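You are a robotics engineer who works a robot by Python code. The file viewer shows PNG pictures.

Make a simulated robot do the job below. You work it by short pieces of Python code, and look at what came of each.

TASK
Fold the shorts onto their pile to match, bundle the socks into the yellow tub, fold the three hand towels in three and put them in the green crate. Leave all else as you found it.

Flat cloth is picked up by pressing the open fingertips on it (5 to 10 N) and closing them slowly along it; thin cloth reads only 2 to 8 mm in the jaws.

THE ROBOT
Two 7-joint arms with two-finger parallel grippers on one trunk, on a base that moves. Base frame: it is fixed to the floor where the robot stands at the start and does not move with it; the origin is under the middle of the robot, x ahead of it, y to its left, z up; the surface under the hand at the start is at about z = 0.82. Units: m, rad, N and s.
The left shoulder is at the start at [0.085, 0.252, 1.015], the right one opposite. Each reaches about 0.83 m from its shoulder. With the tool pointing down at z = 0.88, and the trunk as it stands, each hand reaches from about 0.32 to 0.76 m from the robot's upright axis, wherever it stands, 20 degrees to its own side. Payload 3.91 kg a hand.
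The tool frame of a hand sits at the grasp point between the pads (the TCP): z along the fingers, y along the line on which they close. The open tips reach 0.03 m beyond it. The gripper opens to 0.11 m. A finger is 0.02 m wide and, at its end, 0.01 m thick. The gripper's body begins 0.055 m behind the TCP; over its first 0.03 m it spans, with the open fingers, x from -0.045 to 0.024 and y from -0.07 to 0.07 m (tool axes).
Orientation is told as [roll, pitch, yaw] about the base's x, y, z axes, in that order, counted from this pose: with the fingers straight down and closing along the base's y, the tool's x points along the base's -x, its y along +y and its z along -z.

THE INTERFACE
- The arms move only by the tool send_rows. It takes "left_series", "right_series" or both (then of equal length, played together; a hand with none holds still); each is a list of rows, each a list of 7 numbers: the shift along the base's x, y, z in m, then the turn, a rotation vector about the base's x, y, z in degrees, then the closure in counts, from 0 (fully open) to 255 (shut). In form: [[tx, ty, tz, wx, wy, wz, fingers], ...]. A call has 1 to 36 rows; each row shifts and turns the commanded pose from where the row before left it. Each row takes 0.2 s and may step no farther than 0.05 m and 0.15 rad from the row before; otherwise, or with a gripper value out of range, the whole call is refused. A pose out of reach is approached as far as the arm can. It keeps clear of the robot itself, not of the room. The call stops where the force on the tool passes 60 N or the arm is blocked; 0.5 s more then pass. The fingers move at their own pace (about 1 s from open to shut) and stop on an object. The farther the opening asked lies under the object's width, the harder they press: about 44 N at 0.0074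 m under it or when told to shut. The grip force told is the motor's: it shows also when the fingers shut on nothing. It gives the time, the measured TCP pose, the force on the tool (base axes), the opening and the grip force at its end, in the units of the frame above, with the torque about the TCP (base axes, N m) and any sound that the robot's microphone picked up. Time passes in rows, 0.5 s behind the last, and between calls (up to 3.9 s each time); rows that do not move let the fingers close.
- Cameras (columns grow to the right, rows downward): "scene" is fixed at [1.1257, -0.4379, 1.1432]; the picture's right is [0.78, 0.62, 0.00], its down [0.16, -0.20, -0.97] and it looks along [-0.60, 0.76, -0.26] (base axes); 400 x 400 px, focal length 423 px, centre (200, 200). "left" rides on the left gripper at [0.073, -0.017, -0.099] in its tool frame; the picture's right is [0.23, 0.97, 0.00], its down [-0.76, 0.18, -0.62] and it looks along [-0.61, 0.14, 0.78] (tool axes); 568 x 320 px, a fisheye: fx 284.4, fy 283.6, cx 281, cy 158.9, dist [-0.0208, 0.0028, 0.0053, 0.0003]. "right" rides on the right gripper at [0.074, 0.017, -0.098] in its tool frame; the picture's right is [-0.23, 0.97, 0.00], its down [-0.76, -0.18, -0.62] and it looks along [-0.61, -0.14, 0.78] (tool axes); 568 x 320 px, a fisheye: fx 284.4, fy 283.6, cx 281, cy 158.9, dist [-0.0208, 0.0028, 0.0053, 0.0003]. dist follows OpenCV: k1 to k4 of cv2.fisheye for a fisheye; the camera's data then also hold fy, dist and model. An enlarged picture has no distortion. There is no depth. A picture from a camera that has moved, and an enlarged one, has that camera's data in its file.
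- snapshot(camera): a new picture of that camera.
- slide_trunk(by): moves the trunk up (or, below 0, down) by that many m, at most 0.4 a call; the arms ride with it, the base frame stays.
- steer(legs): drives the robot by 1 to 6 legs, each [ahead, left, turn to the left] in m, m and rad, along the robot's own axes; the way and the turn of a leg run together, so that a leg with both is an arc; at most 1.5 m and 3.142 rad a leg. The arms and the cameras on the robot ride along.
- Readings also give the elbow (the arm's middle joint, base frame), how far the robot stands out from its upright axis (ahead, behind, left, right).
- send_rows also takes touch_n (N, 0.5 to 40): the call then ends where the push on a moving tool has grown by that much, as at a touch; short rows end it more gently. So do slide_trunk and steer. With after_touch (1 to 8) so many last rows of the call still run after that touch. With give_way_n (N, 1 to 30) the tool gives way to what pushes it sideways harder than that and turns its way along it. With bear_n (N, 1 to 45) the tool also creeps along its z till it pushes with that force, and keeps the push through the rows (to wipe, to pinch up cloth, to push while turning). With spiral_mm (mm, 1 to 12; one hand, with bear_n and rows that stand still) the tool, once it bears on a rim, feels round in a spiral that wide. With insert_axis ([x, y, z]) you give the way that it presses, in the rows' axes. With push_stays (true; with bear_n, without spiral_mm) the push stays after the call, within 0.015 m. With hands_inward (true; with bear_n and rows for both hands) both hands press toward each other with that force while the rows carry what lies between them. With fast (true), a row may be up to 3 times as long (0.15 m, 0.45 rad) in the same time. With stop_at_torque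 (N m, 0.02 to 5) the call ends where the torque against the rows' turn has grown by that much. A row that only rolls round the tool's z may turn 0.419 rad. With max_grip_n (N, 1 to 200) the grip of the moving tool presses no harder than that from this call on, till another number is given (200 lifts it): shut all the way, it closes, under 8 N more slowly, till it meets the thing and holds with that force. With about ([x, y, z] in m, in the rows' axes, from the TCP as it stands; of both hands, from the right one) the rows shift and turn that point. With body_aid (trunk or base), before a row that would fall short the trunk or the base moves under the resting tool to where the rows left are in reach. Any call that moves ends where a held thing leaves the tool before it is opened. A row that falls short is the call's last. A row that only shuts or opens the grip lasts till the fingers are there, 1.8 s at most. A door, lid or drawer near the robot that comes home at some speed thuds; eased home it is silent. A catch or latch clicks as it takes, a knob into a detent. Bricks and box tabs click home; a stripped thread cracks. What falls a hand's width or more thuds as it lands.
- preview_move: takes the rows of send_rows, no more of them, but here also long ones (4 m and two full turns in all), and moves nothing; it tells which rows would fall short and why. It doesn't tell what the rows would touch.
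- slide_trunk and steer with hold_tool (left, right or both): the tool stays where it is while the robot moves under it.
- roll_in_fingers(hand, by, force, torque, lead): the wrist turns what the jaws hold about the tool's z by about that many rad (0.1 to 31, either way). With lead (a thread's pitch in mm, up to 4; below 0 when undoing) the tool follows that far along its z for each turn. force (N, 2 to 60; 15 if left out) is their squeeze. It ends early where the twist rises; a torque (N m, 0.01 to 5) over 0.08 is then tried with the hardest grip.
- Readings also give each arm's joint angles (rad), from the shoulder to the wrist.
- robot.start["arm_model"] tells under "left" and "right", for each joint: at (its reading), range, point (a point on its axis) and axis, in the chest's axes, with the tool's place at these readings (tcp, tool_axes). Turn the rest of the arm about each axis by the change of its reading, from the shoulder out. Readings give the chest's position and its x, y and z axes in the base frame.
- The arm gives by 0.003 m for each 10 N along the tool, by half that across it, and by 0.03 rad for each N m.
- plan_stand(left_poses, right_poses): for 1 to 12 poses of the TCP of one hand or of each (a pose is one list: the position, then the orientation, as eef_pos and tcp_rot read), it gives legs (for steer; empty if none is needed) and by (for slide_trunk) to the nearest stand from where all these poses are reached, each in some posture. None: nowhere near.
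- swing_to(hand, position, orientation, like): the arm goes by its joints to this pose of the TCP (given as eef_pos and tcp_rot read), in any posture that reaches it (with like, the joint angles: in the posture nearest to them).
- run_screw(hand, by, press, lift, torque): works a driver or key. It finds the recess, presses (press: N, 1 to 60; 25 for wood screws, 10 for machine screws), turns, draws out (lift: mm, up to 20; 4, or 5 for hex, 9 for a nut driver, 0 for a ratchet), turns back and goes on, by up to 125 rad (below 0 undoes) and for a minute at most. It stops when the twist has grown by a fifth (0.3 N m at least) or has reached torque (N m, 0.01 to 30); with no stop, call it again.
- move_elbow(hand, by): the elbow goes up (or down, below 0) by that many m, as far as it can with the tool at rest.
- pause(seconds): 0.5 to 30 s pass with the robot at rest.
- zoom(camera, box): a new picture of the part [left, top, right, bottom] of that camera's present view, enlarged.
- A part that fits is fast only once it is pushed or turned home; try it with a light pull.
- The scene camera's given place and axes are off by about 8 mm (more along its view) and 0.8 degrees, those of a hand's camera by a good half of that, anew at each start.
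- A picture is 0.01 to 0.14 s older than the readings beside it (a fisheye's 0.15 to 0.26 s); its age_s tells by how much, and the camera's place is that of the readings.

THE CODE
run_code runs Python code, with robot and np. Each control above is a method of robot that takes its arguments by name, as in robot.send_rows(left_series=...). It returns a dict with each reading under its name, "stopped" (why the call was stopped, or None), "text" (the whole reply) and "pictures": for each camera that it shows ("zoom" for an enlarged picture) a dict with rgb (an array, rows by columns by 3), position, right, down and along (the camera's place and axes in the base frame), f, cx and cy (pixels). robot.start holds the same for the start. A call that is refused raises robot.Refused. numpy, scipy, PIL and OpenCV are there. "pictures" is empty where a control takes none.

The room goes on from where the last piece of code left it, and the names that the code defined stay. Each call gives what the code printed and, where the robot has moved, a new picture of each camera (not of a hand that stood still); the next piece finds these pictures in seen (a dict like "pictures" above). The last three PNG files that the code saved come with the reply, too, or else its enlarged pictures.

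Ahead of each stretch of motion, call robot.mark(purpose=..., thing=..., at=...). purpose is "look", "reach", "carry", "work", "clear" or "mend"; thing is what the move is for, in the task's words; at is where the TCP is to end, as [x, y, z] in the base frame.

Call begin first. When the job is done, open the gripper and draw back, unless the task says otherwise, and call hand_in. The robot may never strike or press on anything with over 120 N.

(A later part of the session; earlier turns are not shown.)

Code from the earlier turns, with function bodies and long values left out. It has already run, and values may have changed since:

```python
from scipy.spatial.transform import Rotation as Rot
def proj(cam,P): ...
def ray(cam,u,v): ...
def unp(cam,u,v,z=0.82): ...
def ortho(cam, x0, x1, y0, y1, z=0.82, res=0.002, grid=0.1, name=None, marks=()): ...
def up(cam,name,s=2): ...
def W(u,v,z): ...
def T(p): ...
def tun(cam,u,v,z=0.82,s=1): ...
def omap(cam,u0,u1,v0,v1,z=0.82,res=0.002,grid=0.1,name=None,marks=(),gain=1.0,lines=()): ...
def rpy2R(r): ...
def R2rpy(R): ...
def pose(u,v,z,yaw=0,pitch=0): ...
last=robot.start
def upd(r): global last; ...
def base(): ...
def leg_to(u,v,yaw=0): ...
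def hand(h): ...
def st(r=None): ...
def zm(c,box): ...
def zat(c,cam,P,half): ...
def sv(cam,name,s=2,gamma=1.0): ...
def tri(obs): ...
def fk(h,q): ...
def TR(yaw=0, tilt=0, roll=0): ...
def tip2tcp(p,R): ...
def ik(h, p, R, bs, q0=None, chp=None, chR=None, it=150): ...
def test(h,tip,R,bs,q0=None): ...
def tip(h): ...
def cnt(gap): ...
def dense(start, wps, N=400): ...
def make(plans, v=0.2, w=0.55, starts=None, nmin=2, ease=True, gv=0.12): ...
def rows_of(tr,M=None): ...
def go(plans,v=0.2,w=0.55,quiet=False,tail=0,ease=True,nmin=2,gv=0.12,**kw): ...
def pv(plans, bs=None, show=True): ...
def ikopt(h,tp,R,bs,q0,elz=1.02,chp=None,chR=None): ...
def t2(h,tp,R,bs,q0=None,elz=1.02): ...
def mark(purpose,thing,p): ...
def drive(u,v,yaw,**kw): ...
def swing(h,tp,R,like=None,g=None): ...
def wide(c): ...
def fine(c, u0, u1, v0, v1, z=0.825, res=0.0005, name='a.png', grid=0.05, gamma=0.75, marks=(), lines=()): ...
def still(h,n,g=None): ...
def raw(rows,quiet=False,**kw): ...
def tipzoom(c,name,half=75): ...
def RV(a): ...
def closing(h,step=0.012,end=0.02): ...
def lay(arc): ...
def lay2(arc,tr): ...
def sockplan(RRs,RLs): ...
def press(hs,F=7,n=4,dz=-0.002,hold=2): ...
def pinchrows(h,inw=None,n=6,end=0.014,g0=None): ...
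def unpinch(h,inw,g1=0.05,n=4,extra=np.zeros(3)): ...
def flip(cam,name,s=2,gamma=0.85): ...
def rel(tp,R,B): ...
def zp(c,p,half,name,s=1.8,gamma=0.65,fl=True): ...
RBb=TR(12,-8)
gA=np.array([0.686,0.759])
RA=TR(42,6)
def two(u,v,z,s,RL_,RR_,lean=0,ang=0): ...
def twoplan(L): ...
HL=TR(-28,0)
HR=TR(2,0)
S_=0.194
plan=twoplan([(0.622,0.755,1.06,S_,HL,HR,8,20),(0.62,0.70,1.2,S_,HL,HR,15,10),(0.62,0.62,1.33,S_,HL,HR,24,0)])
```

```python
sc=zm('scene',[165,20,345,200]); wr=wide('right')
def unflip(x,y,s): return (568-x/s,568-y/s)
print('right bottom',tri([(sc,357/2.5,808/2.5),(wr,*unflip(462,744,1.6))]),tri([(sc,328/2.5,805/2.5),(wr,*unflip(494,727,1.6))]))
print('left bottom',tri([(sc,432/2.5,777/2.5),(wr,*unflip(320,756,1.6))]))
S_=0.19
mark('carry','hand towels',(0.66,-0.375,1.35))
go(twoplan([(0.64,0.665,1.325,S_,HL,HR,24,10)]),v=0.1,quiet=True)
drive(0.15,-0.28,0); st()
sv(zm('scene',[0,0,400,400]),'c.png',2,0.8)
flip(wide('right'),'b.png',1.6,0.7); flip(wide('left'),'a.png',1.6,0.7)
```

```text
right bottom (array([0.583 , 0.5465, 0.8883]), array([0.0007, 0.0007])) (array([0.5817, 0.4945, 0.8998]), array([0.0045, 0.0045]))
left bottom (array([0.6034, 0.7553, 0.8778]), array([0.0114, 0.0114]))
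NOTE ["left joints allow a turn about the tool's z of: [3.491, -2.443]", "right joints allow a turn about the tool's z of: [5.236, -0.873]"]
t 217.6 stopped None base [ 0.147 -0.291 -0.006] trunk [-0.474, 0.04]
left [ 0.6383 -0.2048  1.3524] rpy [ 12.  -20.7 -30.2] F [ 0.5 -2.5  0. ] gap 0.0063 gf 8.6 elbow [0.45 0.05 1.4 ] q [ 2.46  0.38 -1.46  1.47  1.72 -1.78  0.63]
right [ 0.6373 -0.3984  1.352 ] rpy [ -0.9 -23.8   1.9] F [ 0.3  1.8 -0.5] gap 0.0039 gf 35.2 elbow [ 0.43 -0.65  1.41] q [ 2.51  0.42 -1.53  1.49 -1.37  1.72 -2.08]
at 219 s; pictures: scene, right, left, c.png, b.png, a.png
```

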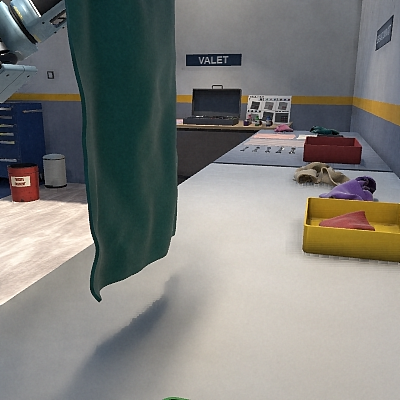

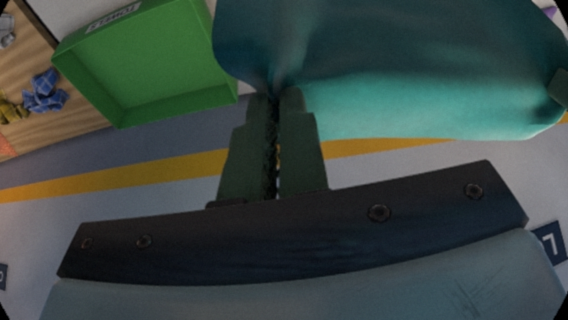

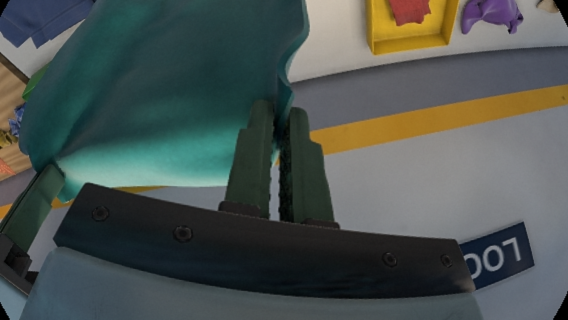

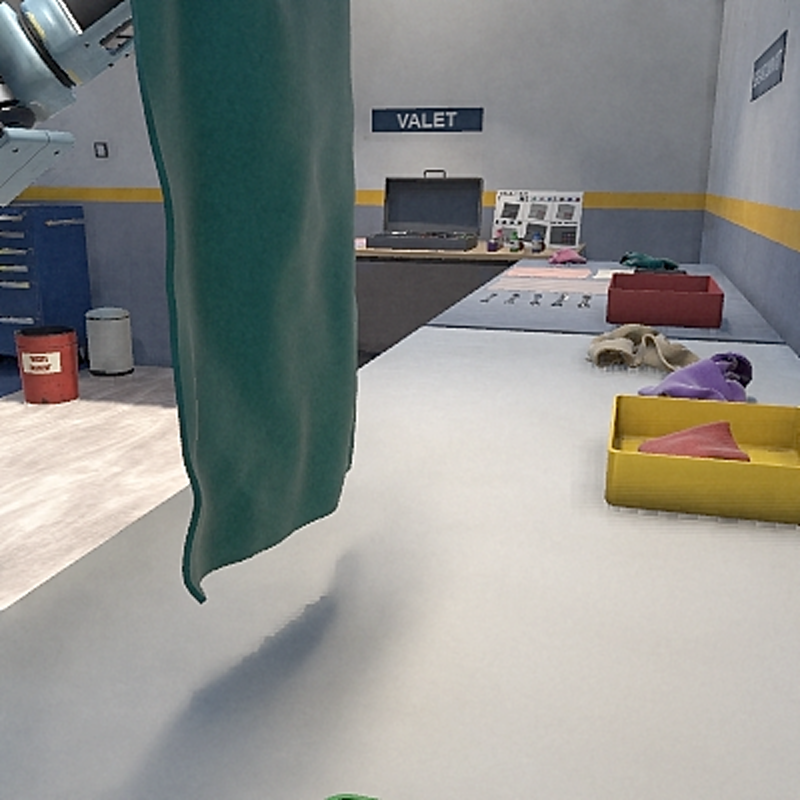

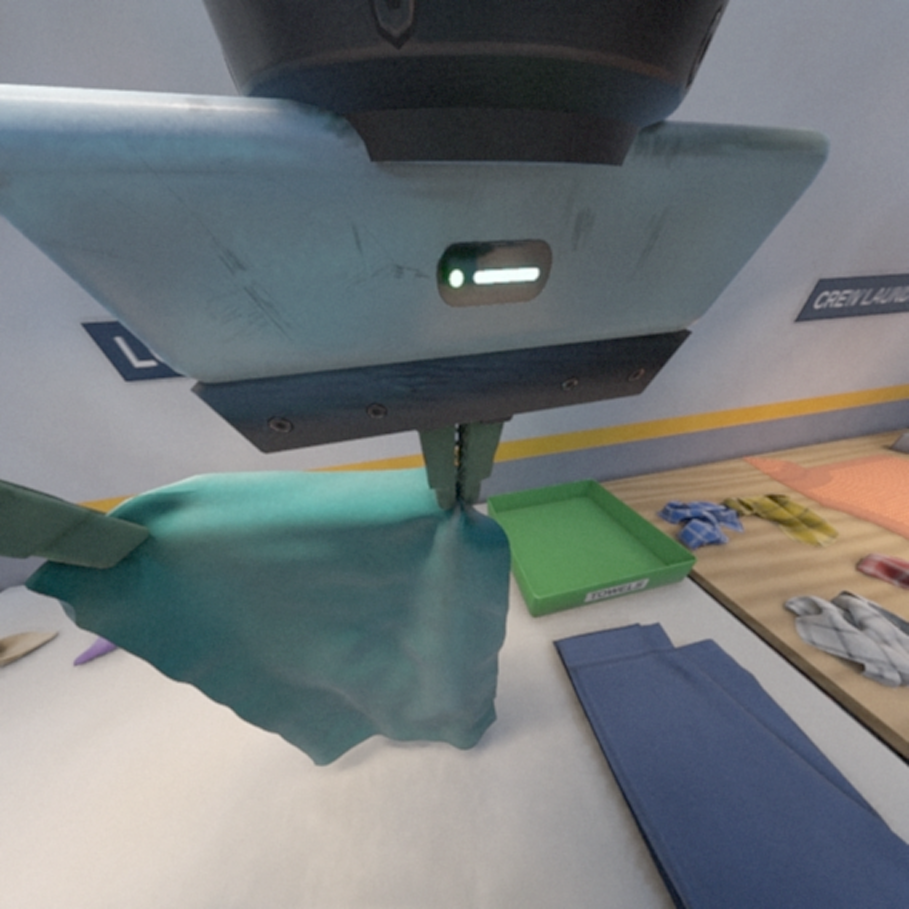

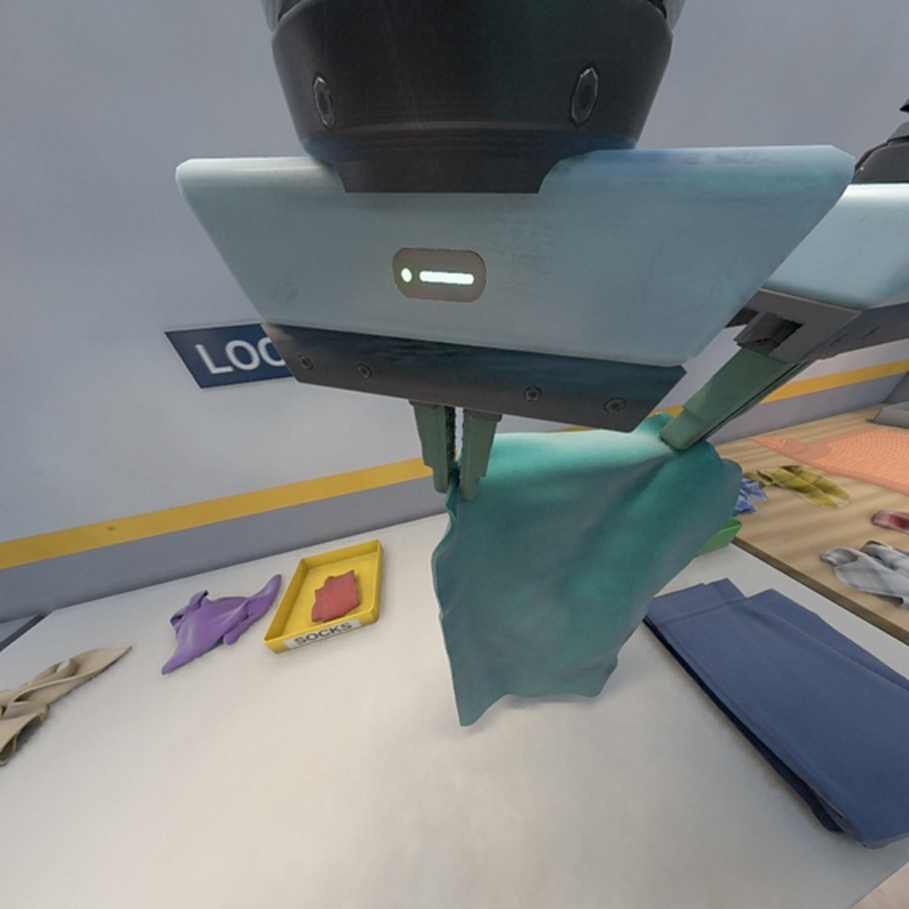

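```python
vc=-0.30; S_=0.191
st1=[(0.705,vc,1.295,S_,HL,HR,24,0),(0.69,vc,1.255,S_,HL,HR,22,0),(0.62,vc,1.195,S_,HL,HR,16,0),(0.545,vc,1.128,S_,HL,HR,8,0)]
st2=[(0.60,vc,1.10,S_,HL,HR,12,0),(0.68,vc,1.03,S_,HL,HR,16,0),(0.76,vc,0.92,S_,HL,HR,18,0),(0.805,vc,0.845,S_,HL,HR,16,0)]
mark('work','hand towels',(0.54,vc-S_/2,1.158))
if 'every row' in pv(twoplan(st1+st2)): go(twoplan(st1),v=0.1,w=0.4)
sv(zm('scene',[0,130,270,400]),'c.png',2,0.7)
```

```text
every row is in reach
NOTE ["left joints allow a turn about the tool's z of: [4.014, -2.443]", "right joints allow a turn about the tool's z of: [5.061, -1.222]"]
rows 16
t 223.0 stopped None base [ 0.147 -0.291 -0.006] trunk [-0.474, 0.04]
left [ 0.5407 -0.2052  1.158 ] rpy [  3.7  -7.  -28.1] F [ 0.1 -0.6  0.1] gap 0.006 gf 7.3 elbow [0.47 0.1  1.32] q [ 2.19  0.53 -1.54  2.02  1.78 -1.61  1.02]
right [ 0.5408 -0.3961  1.1578] rpy [-0.3 -8.1  2.2] F [ 0.8  0.3 -0.6] gap 0.0039 gf 34.9 elbow [ 0.45 -0.7   1.34] q [ 2.26  0.56 -1.62  2.04 -1.33  1.55 -1.72]
at 223 s; pictures: scene, right, left, c.png
```

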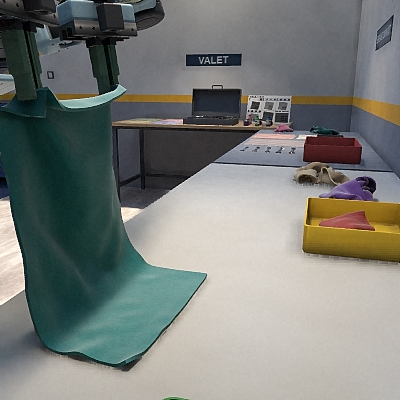

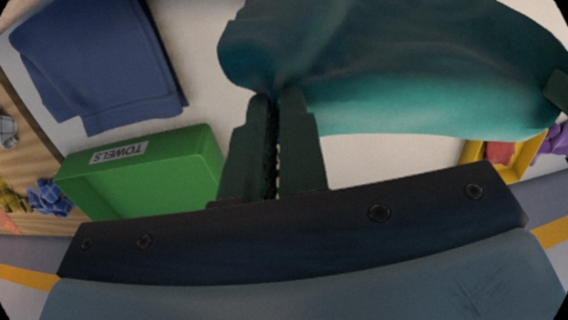

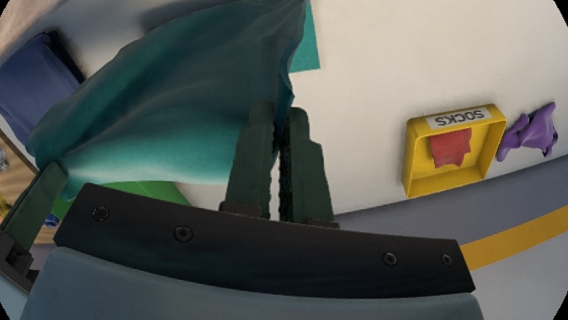

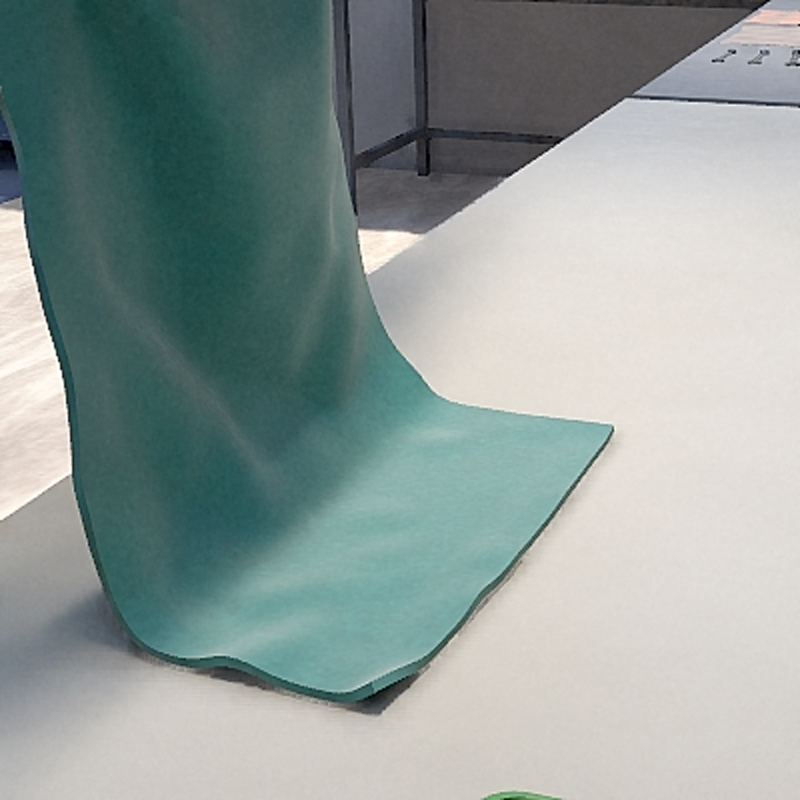

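```python
sc=zm('scene',[0,130,270,400])
print('far-left corner',tun(sc,613,427,0.826,2),'right corner',tun(sc,375,692,0.829,2),'mid',tun(sc,490,587,0.828,2),'side touch R',tun(sc,170,662,0.824,2),'side touch L',tun(sc,445,400,0.826,2))
fine('left',0.42,0.8,-0.5,-0.05,name='a.png',res=0.0006,z=0.826); fine('right',0.42,0.8,-0.55,-0.1,name='b.png',res=0.0006,z=0.826);
```

```text
far-left corner [ 0.69749819 -0.17315697  0.826     ] right corner [ 0.67167689 -0.44351703  0.829     ] mid [ 0.68861205 -0.35824778  0.828     ] side touch R [ 0.57724247 -0.44241708  0.824     ] side touch L [ 0.58662884 -0.1635689   0.826     ]
at 224 s; pictures: a.png, b.png
```

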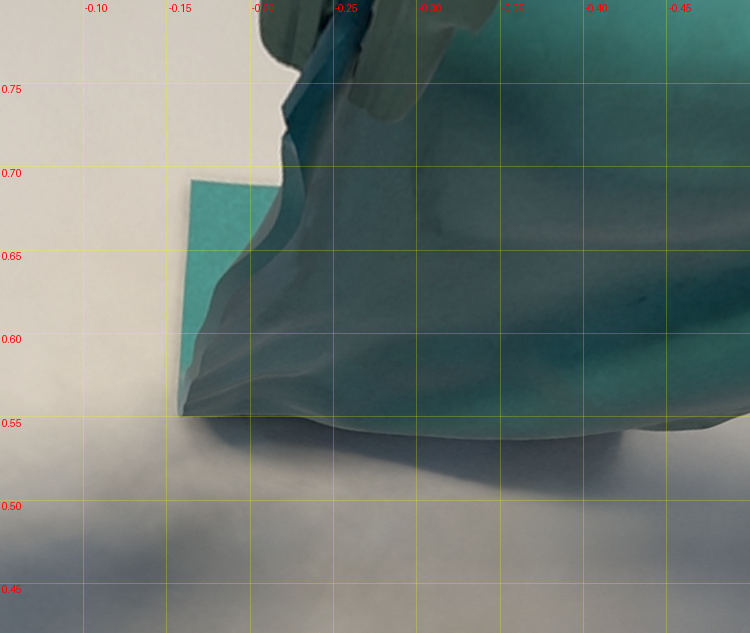

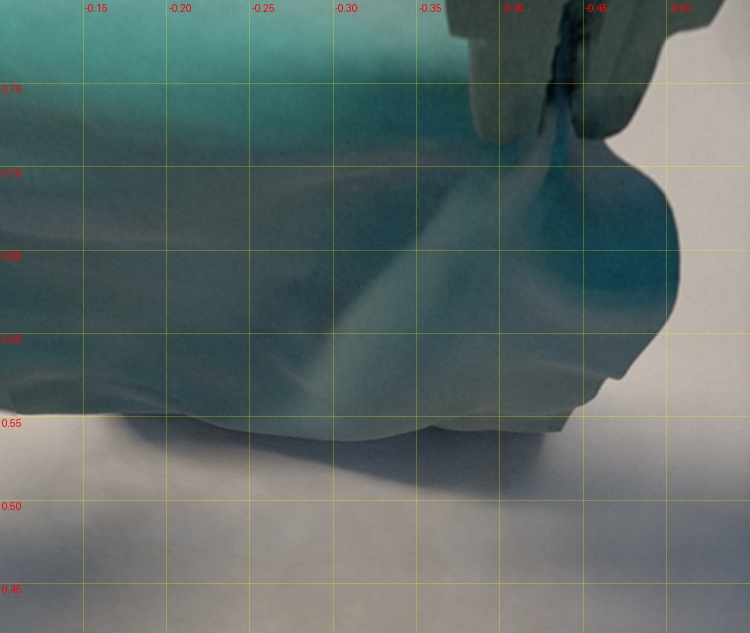

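```python
st2=[(0.61,-0.30,1.098,S_,HL,HR,12,0),(0.695,-0.303,1.025,S_,HL,HR,16,-1),(0.772,-0.306,0.92,S_,HL,HR,18,-2),(0.815,-0.308,0.842,S_,HL,HR,14,-3)]
mark('work','hand towels',(0.80,-0.403,0.87))
if 'every row' in pv(twoplan(st2)): go(twoplan(st2),v=0.1,w=0.4)
sv(zm('scene',[30,150,330,400]),'c.png',2,0.7)
fine('left',0.45,0.92,-0.52,-0.08,name='a.png',res=0.0006,z=0.83)
```

```text
every row is in reach
NOTE ["left joints allow a turn about the tool's z of: [2.967, -2.793]", "right joints allow a turn about the tool's z of: [5.411, -0.524]"]
rows 22
t 228.8 stopped None base [ 0.147 -0.291 -0.006] trunk [-0.474, 0.04]
left [ 0.8128 -0.212   0.8703] rpy [  6.5 -12.6 -31.7] F [ 0.1 -1.4  0.5] gap 0.006 gf 7.8 elbow [ 0.51 -0.07  1.14] q [ 1.62  0.02 -1.69  0.6   1.4  -1.09  0.11]
right [ 0.8023 -0.402   0.8712] rpy [ -0.5 -14.   -0.9] F [0.6 1.1 0. ] gap 0.0039 gf 35.4 elbow [ 0.51 -0.56  1.15] q [ 1.67  0.11 -1.8   0.76 -1.7   1.08 -2.4 ]
at 229 s; pictures: scene, right, left, c.png, a.png
```

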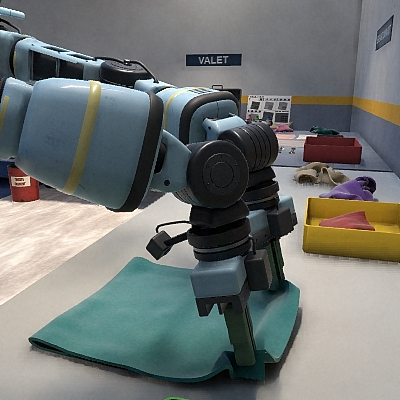

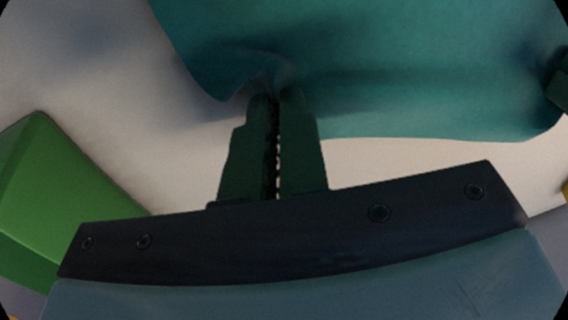

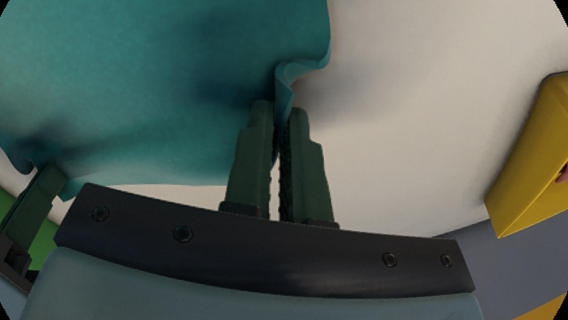

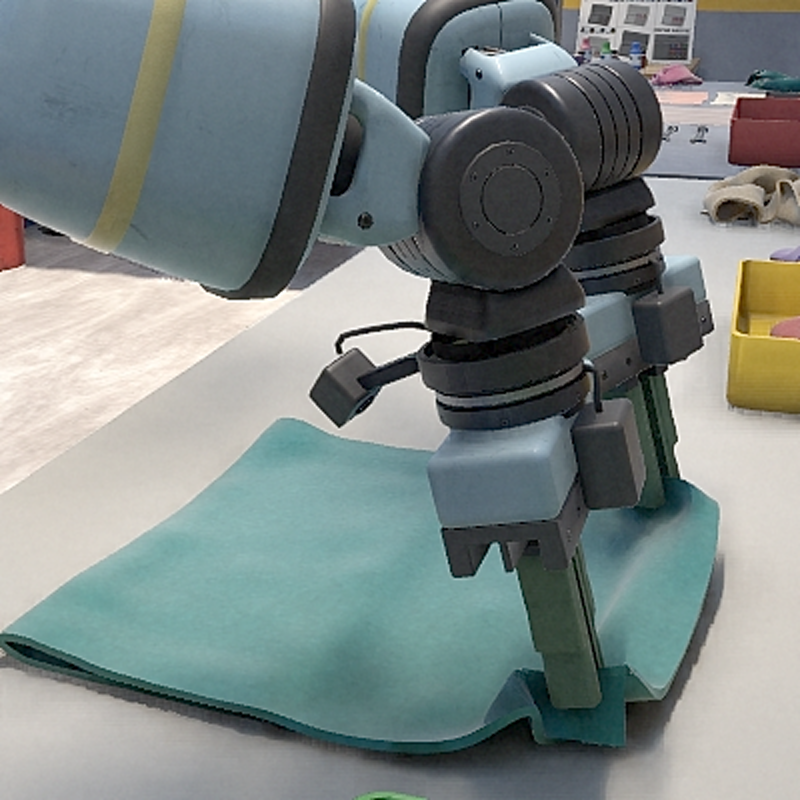

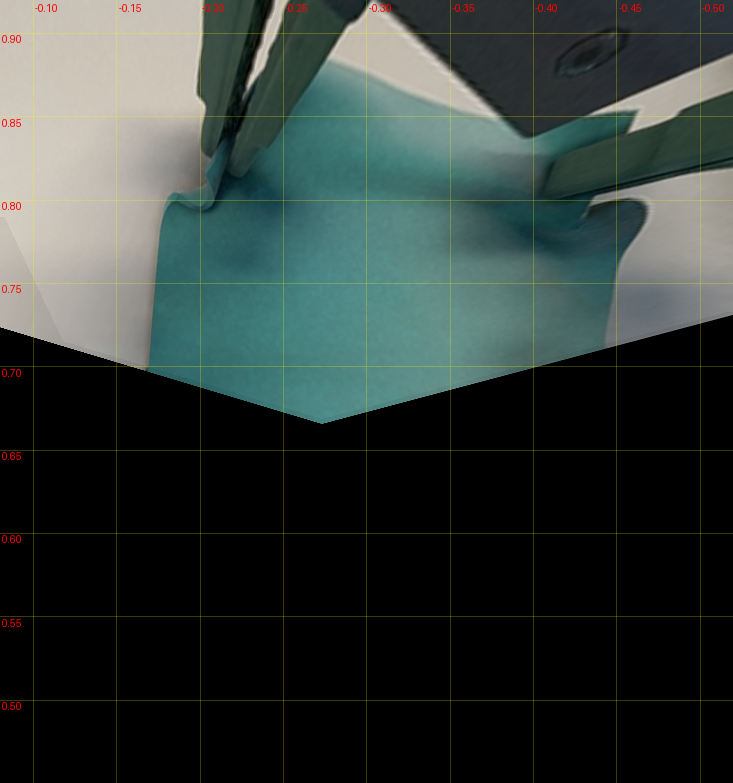

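```python
pl,Rl=tip('left'); pr,Rr=tip('right')
mark('clear','hand towels',(0.70,-0.40,0.98))
g=cnt(0.04); g7=cnt(0.065)
PL=TR(-93,10); PR=TR(-93,-12)
plan={'left':[(pl+[0.008,0.016,-0.006],None,g),(pl+[0.022,0.045,-0.004],None,g),(pl+[0.01,0.05,0.06],None,g),((0.70,-0.20,0.96),PL,g7)],
      'right':[(pr+[0.003,-0.017,-0.006],None,g),(pr+[0.012,-0.047,-0.004],None,g),(pr+[0.0,-0.05,0.06],None,g),((0.69,-0.41,0.96),PR,g7)]}
if 'every row' in pv(plan): go(plan,v=0.1,w=0.7,gv=0.05)
fine('left',0.45,0.92,-0.52,-0.08,name='a.png',res=0.0005,z=0.83); fine('right',0.45,0.92,-0.52,-0.08,name='b.png',res=0.0005,z=0.83)
sc=zm('scene',[10,150,310,400]); sv(sc,'c.png',2.5,0.7)
```

```text
every row is in reach
NOTE ["left joints allow a turn about the tool's z of: [2.269, -3.665]", "right joints allow a turn about the tool's z of: [3.665, -2.269]"]
rows 22
t 233.7 stopped None base [ 0.147 -0.291 -0.006] trunk [-0.474, 0.04]
left [ 0.7001 -0.1952  0.9897] rpy [  0.3  -9.6 -93.1] F [-0.1 -0.1  0.1] gap 0.0657 gf 0.0 elbow [0.5  0.07 1.2 ] q [ 1.81  0.43 -1.62  1.37  1.64 -1.36 -0.69]
right [ 0.6901 -0.4168  0.9885] rpy [ -0.1  12.3 -93.2] F [ 0.9 -0.2 -0.3] gap 0.0642 gf 0.0 elbow [ 0.48 -0.69  1.21] q [ 1.85  0.52 -1.7   1.46 -1.44  1.26 -0.61]
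at 234 s; pictures: scene, right, left, a.png, b.png, c.png
```

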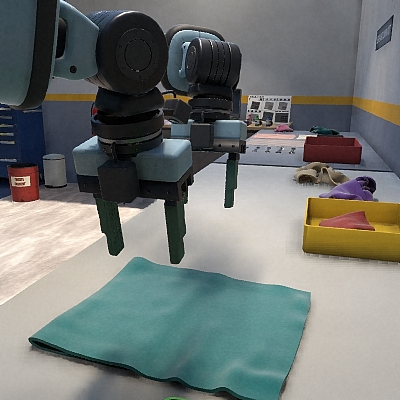

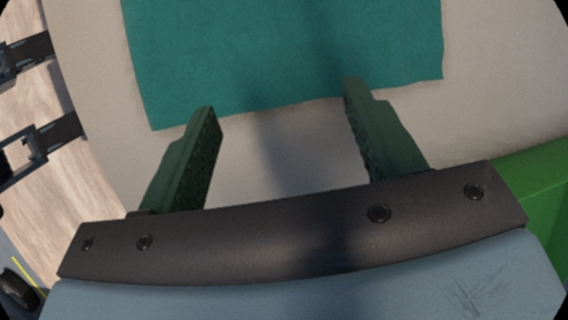

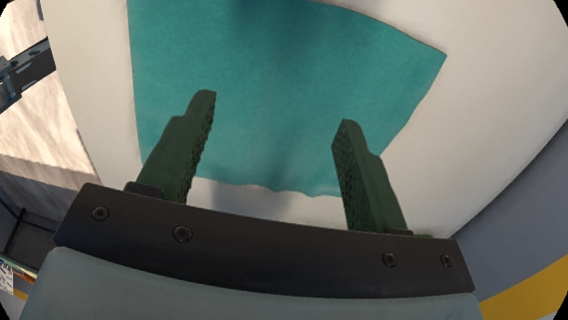

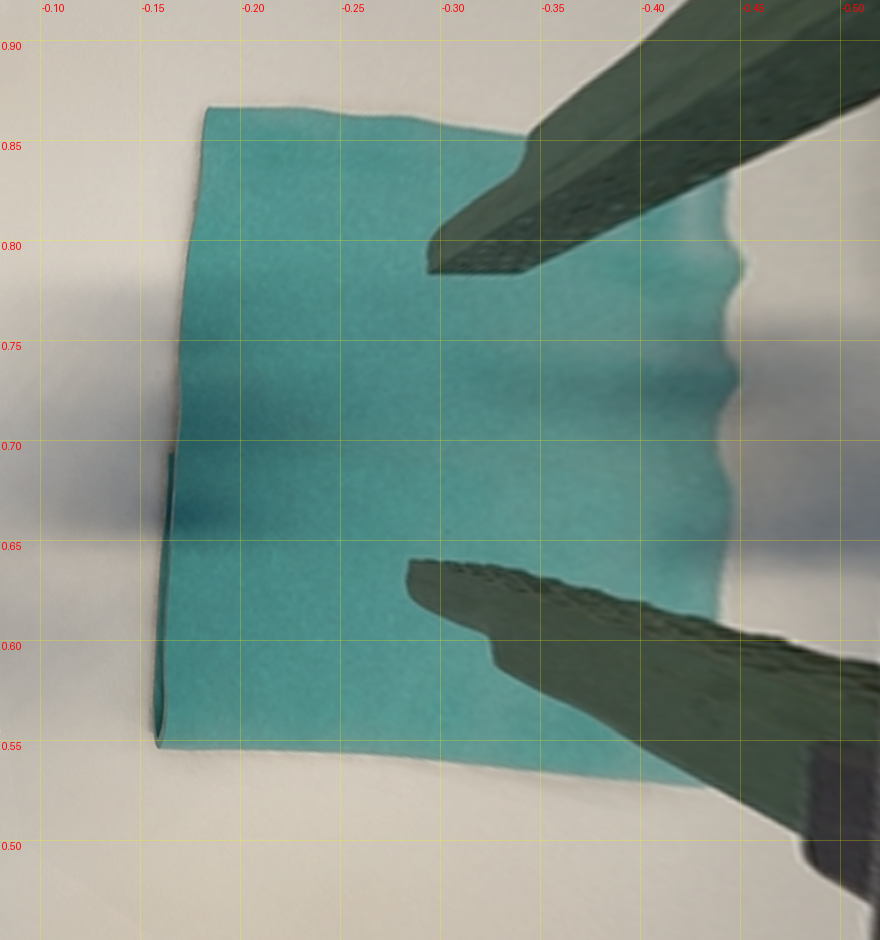

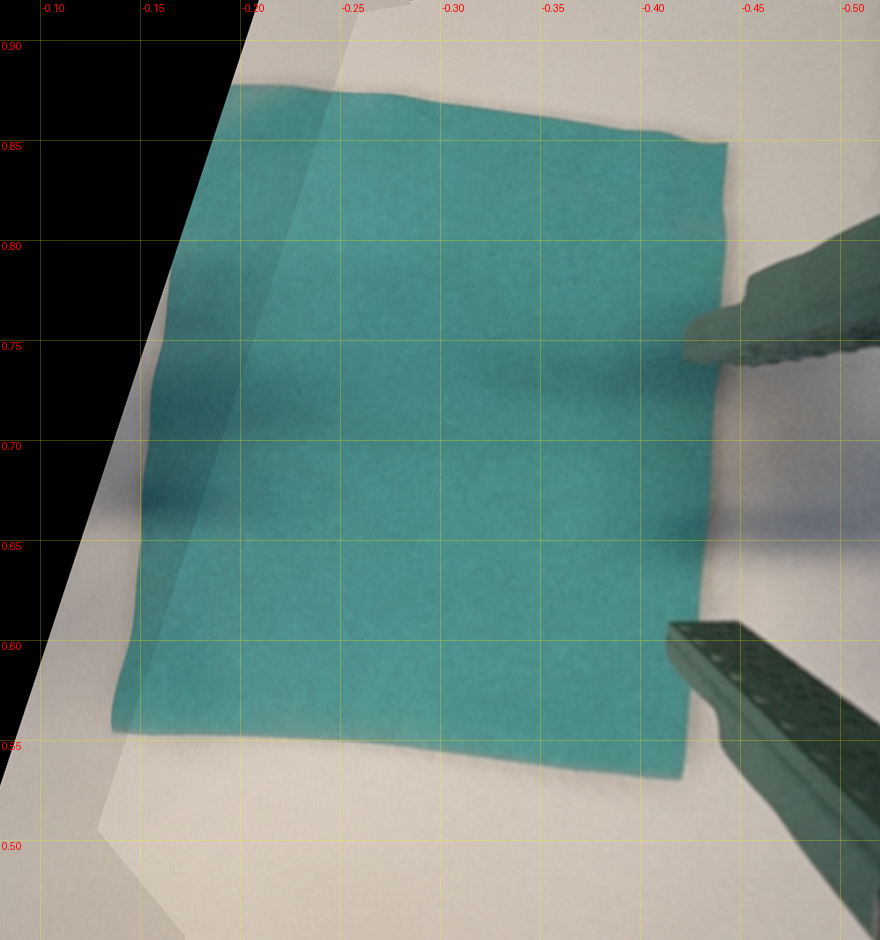

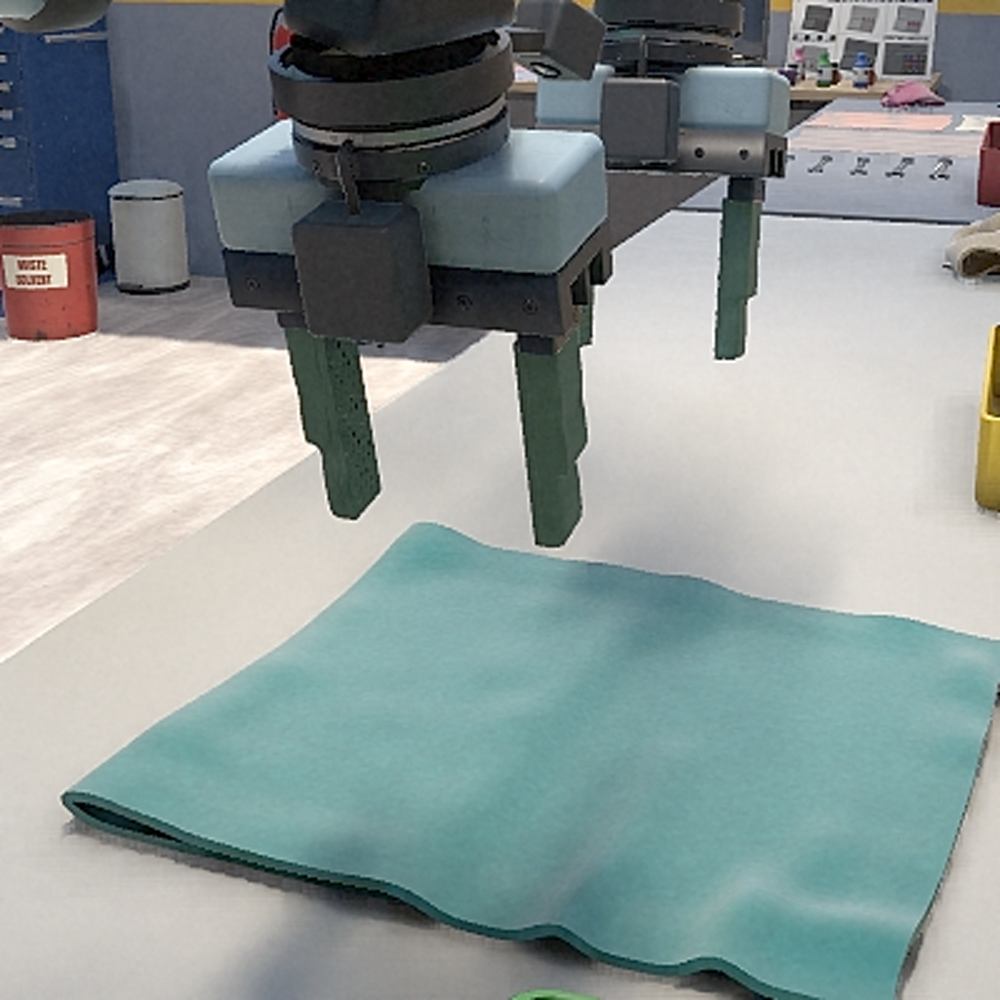

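```python
g8=cnt(0.08); PL=RV(-2)@TR(-93.5,8); PR=RV(-2)@TR(-93.5,-8)
gl=(0.704,-0.205); gr=(0.692,-0.396)
plan={'left':[((*gl,0.87),PL,g8),((*gl,0.834),PL,g8)],'right':[((*gr,0.873),PR,g8),((*gr,0.837),PR,g8)]}
mark('reach','hand towels',(*gr,0.86))
if 'every row' in pv(plan):
    go(plan,v=0.12,quiet=True); press(('left','right'),F=9,n=2,hold=3); print(tip('left')[0],tip('right')[0])
    mark('work','hand towels',(*gr,0.86))
    raw({h:pinchrows(h,None,n=9,end=0.022)+[[0,0,0,0,0,0,255]] for h in ('left','right')},bear_n=9,insert_axis=[0,0,-1])
sv(zm('scene',[30,200,290,400]),'c.png',2,0.7); tipzoom('left','a.png',110)
```

```text
every row is in reach
NOTE ["left joints allow a turn about the tool's z of: [2.094, -3.84]", "right joints allow a turn about the tool's z of: [3.665, -2.269]"]
NOTE ['left_mean force: [-0.53, 1.06, 10.14]', 'right_mean force: [0.66, -0.77, 10.37]', "left joints allow a turn about the tool's z of: [2.094, -3.84]", "right joints allow a turn about the tool's z of: [3.665, -2.269]"]
[ 0.70374483 -0.20492671  0.82623098] [ 0.69215414 -0.39540374  0.82878866]
NOTE ['left_mean force: [-1.55, -0.91, 9.0]', 'right_mean force: [0.96, 0.06, 9.02]', "left joints allow a turn about the tool's z of: [2.094, -3.84]", "right joints allow a turn about the tool's z of: [3.665, -2.269]"]
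t 245.6 stopped None base [ 0.147 -0.291 -0.006] trunk [-0.474, 0.04]
left [ 0.705  -0.2013  0.8566] rpy [ -2.2  -8.7 -93.2] F [-1.9 -0.6  8.8] gap 0.0087 gf 25.3 elbow [0.5  0.03 1.13] q [ 1.59  0.3  -1.68  1.1   1.57 -1.22 -0.83]
right [ 0.6932 -0.3998  0.859 ] rpy [ -1.9   7.9 -93.6] F [ 1.6 -0.5  9.2] gap 0.0081 gf 22.5 elbow [ 0.49 -0.63  1.15] q [ 1.65  0.35 -1.78  1.21 -1.54  1.15 -0.66]
tips {'left': array([ 0.7036, -0.2058,  0.827 ]), 'right': array([ 0.6924, -0.3956,  0.8293])}
at 246 s; pictures: scene, right, left, c.png, a.png
```

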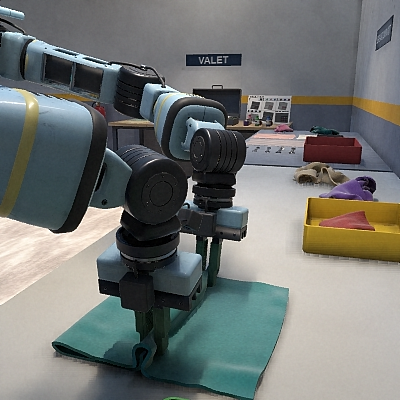

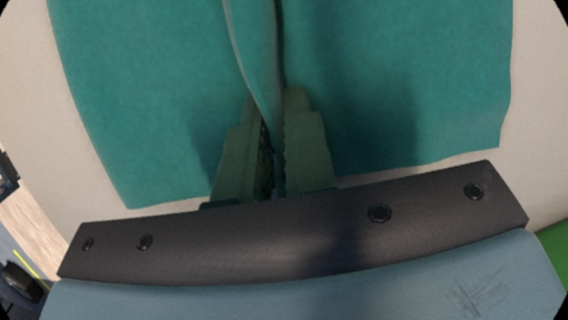

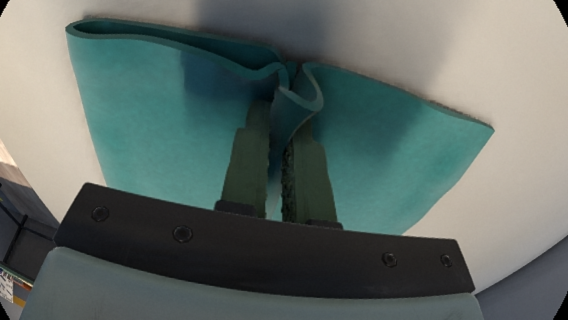

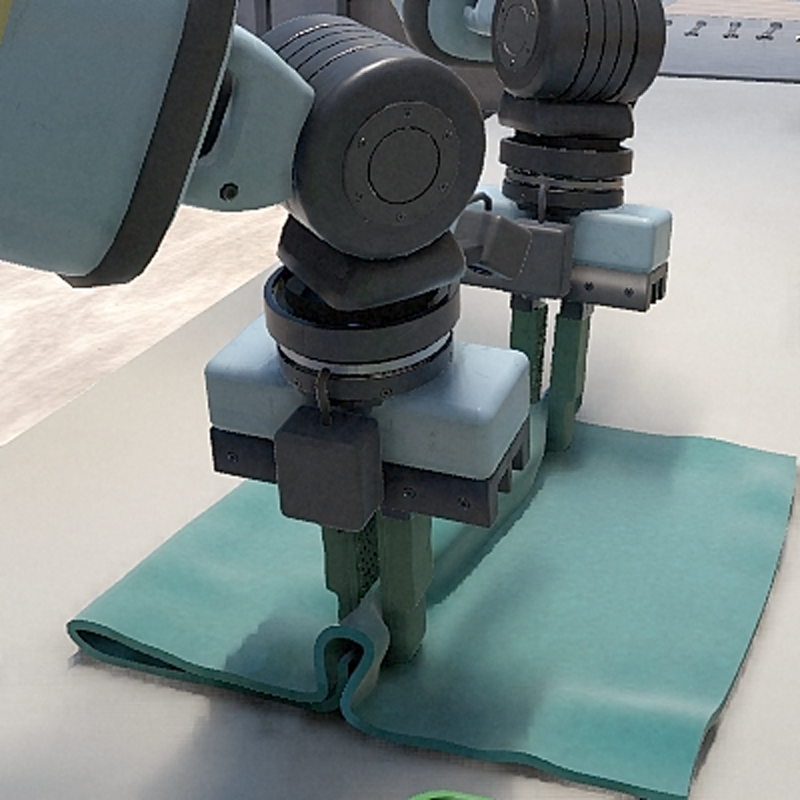

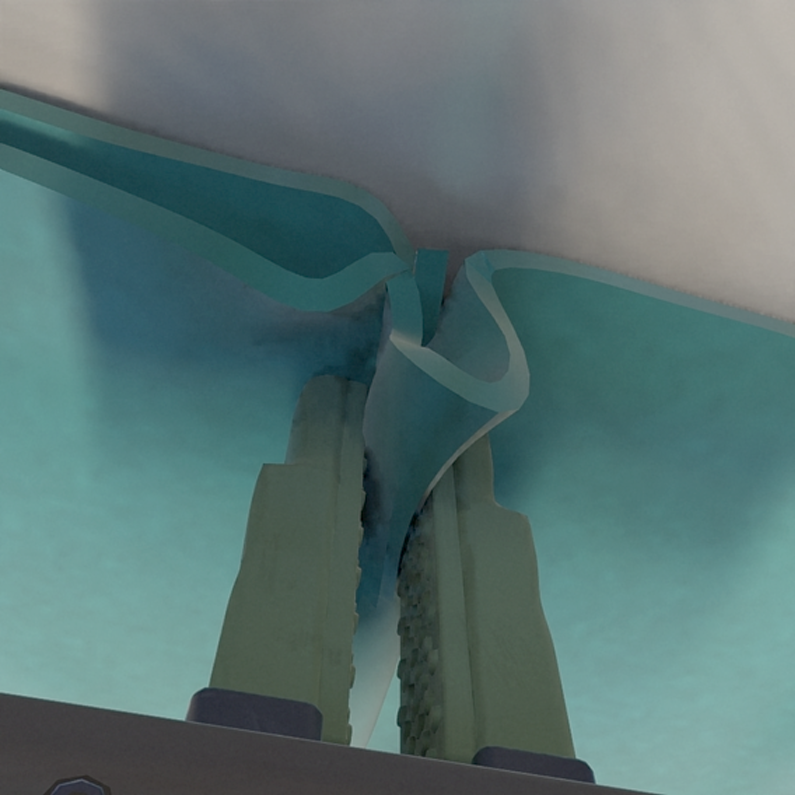

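```python
S2=0.192; QL=TR(-90,8); QR=TR(-90,-8)
plan=twoplan([(0.698,-0.30,0.92,S2,QL,QR,0,-3),(0.72,-0.315,1.065,S2,QL,QR,15,0)])
mark('carry','hand towels',(0.81,-0.85,1.09))
if 'every row' in pv(plan): go(plan,v=0.12)
sv(zm('scene',[60,90,300,330]),'c.png',2,0.7)
def crate_lay(z0,vc=-0.762):
    return twoplan([(0.93,vc,1.04,S2,QL,QR,35,0),(1.005,vc,z0+0.15,S2,QL,QR,45,0),(1.005,vc,z0+0.115,S2,QL,QR,45,0),(0.955,vc,z0+0.08,S2,QL,QR,42,0),(0.895,vc,z0+0.028,S2,QL,QR,38,0)])
for B in [(0.22,-0.73,0),(0.25,-0.73,0)]: pv(crate_lay(0.826),B)
```

```text
every row is in reach
NOTE ["left joints allow a turn about the tool's z of: [2.443, -3.491]", "right joints allow a turn about the tool's z of: [3.491, -2.443]"]
rows 12
t 248.5 stopped None base [ 0.147 -0.291 -0.006] trunk [-0.474, 0.04]
left [ 0.7135 -0.2146  1.0898] rpy [ 15.2  -7.3 -92. ] F [ 0.5 -2.7  0.1] gap 0.0084 gf 24.2 elbow [0.5  0.07 1.25] q [ 1.97  0.43 -1.57  1.52  1.49 -1.39 -0.49]
right [ 0.7114 -0.4156  1.0883] rpy [ 15.1   7.7 -88.2] F [ 0.5  2.2 -0.7] gap 0.0075 gf 19.3 elbow [ 0.48 -0.69  1.27] q [ 2.04  0.53 -1.67  1.57 -1.57  1.31 -0.54]
every row is in reach
every row is in reach
at 250 s; pictures: scene, right, left, c.png
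```

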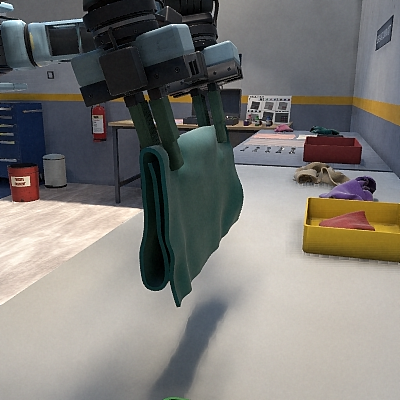

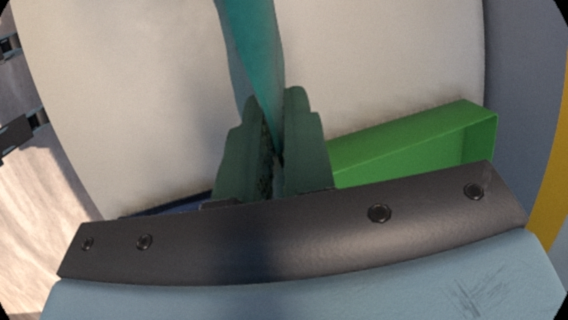

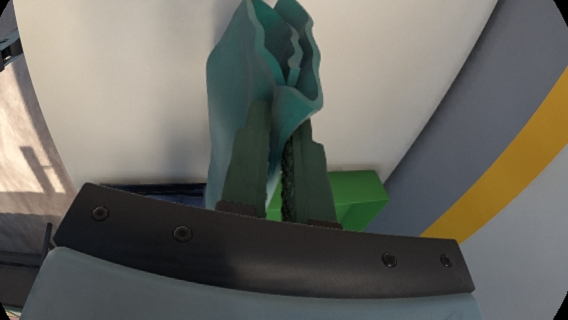

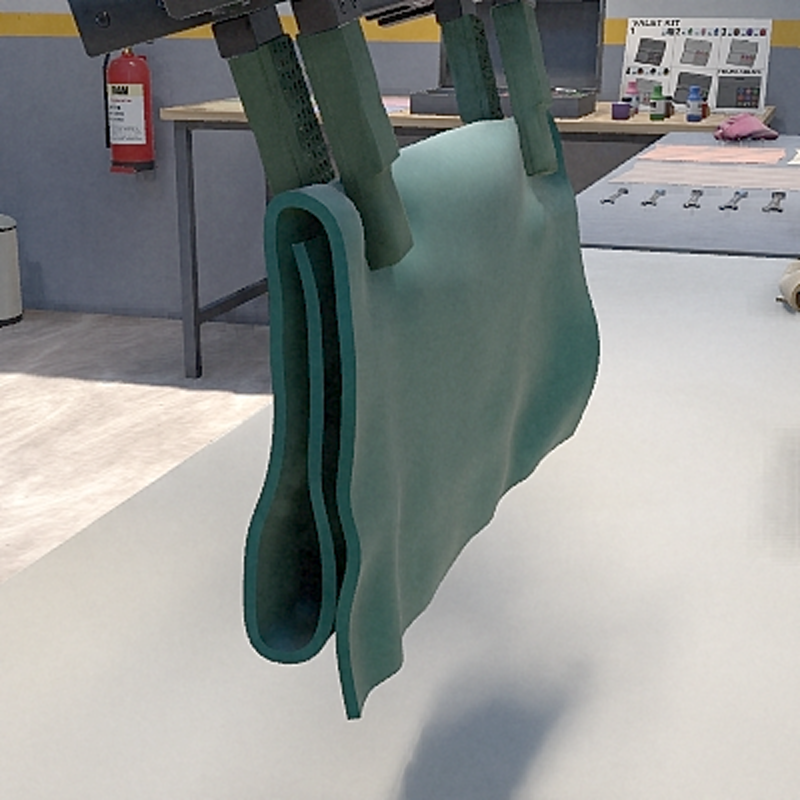

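```python
drive(0.23,-0.735,0); st()
fine('left',0.68,1.2,-1.05,-0.48,name='a.png',res=0.0007,z=0.90); fine('right',0.68,1.2,-1.05,-0.48,name='b.png',res=0.0007,z=0.90);
```

```text
t 254.5 stopped None base [ 0.228 -0.744 -0.003] trunk [-0.473, 0.041]
left [ 0.7962 -0.6625  1.0896] rpy [ 15.2  -7.3 -92. ] F [ 0.4 -1.8  0.1] gap 0.0084 gf 23.9 elbow [ 0.58 -0.38  1.25] q [ 1.97  0.43 -1.57  1.52  1.49 -1.39 -0.49]
right [ 0.795  -0.8634  1.0881] rpy [ 15.1   7.7 -88.2] F [ 0.8  1.6 -0.5] gap 0.0075 gf 19.6 elbow [ 0.56 -1.14  1.27] q [ 2.04  0.52 -1.67  1.56 -1.57  1.31 -0.54]
at 255 s; pictures: scene, right, left, a.png, b.png
```

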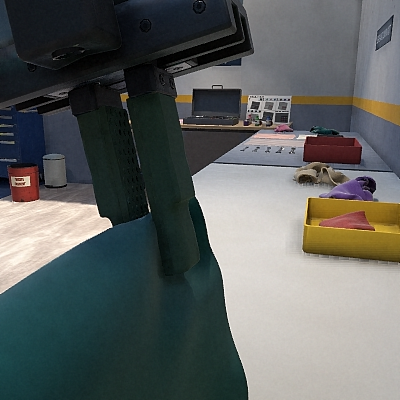

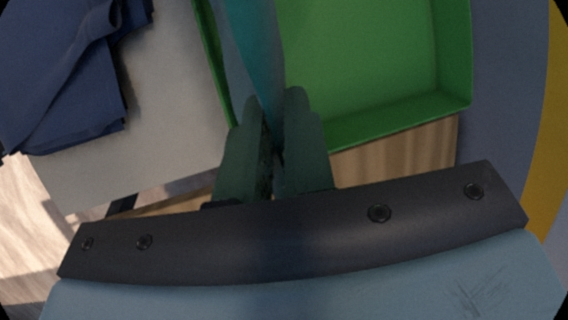

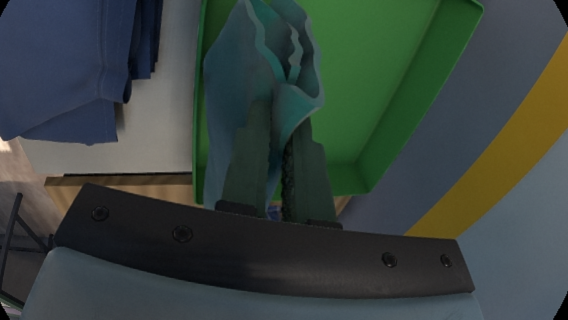

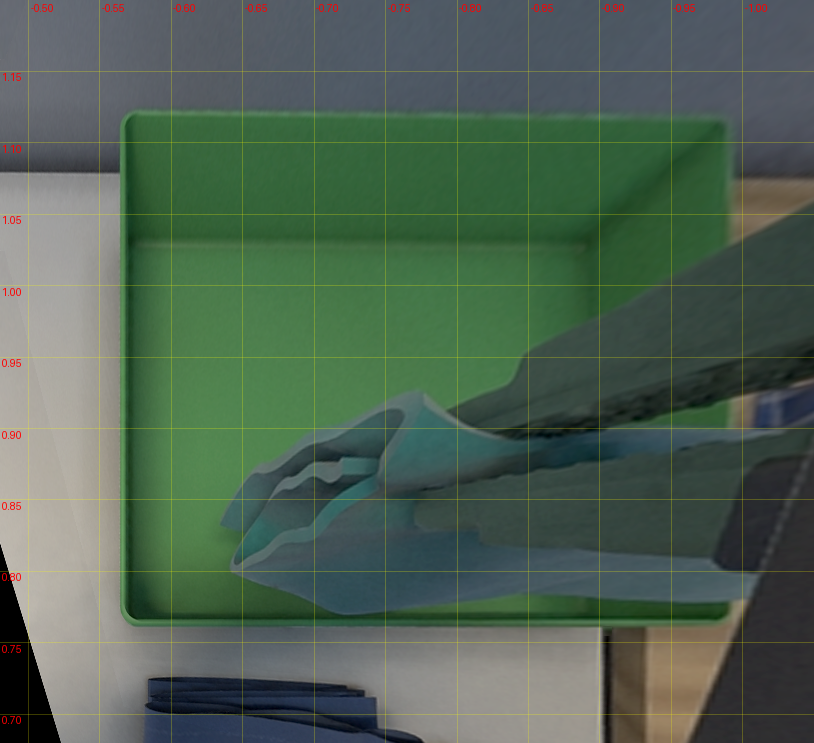

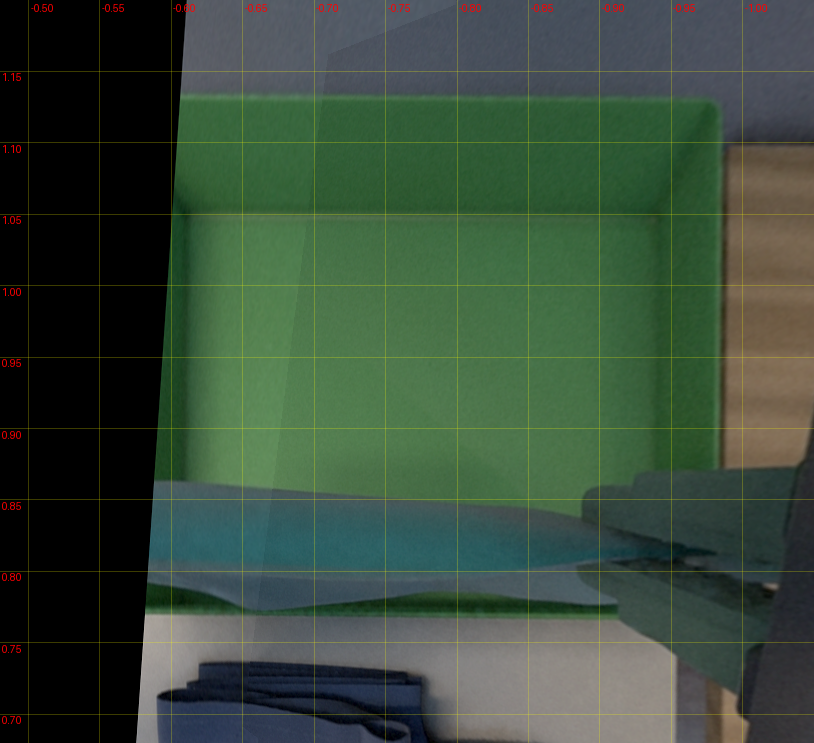

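```python
def crate_lay(z0,vc=-0.777,uf=0.925):
    return twoplan([(0.93,vc,1.045,S2,QL,QR,33,0),(uf+0.095,vc,z0+0.155,S2,QL,QR,44,0),(uf+0.098,vc,z0+0.115,S2,QL,QR,45,0),(uf+0.052,vc,z0+0.078,S2,QL,QR,42,0),(uf,vc,z0+0.028,S2,QL,QR,37,0)])
S2=0.191
mark('carry','hand towels',(0.907,-0.875,0.878))
if 'every row' in pv(crate_lay(0.826)): go(crate_lay(0.826),v=0.11,w=0.45)
sv(wide('left'),'a.png',1.6,0.6)
```

```text
every row is in reach
NOTE ["left joints allow a turn about the tool's z of: [2.793, -4.363]", "right joints allow a turn about the tool's z of: [4.189, -2.793]"]
rows 20
t 259.2 stopped None base [ 0.228 -0.744 -0.003] trunk [-0.473, 0.041]
left [ 0.9074 -0.677   0.8773] rpy [ 37.2  -6.2 -94.7] F [ 1.6 -0.9  1. ] gap 0.0081 gf 23.9 elbow [ 0.58 -0.45  1.13] q [ 1.6   0.22 -1.74  1.04  0.9  -0.78 -0.44]
right [ 0.9075 -0.8762  0.8781] rpy [ 37.3   6.4 -85.1] F [ 0.6  0.1 -0.3] gap 0.0072 gf 19.0 elbow [ 0.58 -1.09  1.14] q [ 1.65  0.37 -1.82  1.14 -2.17  0.69 -0.47]
at 259 s; pictures: scene, right, left, a.png
```

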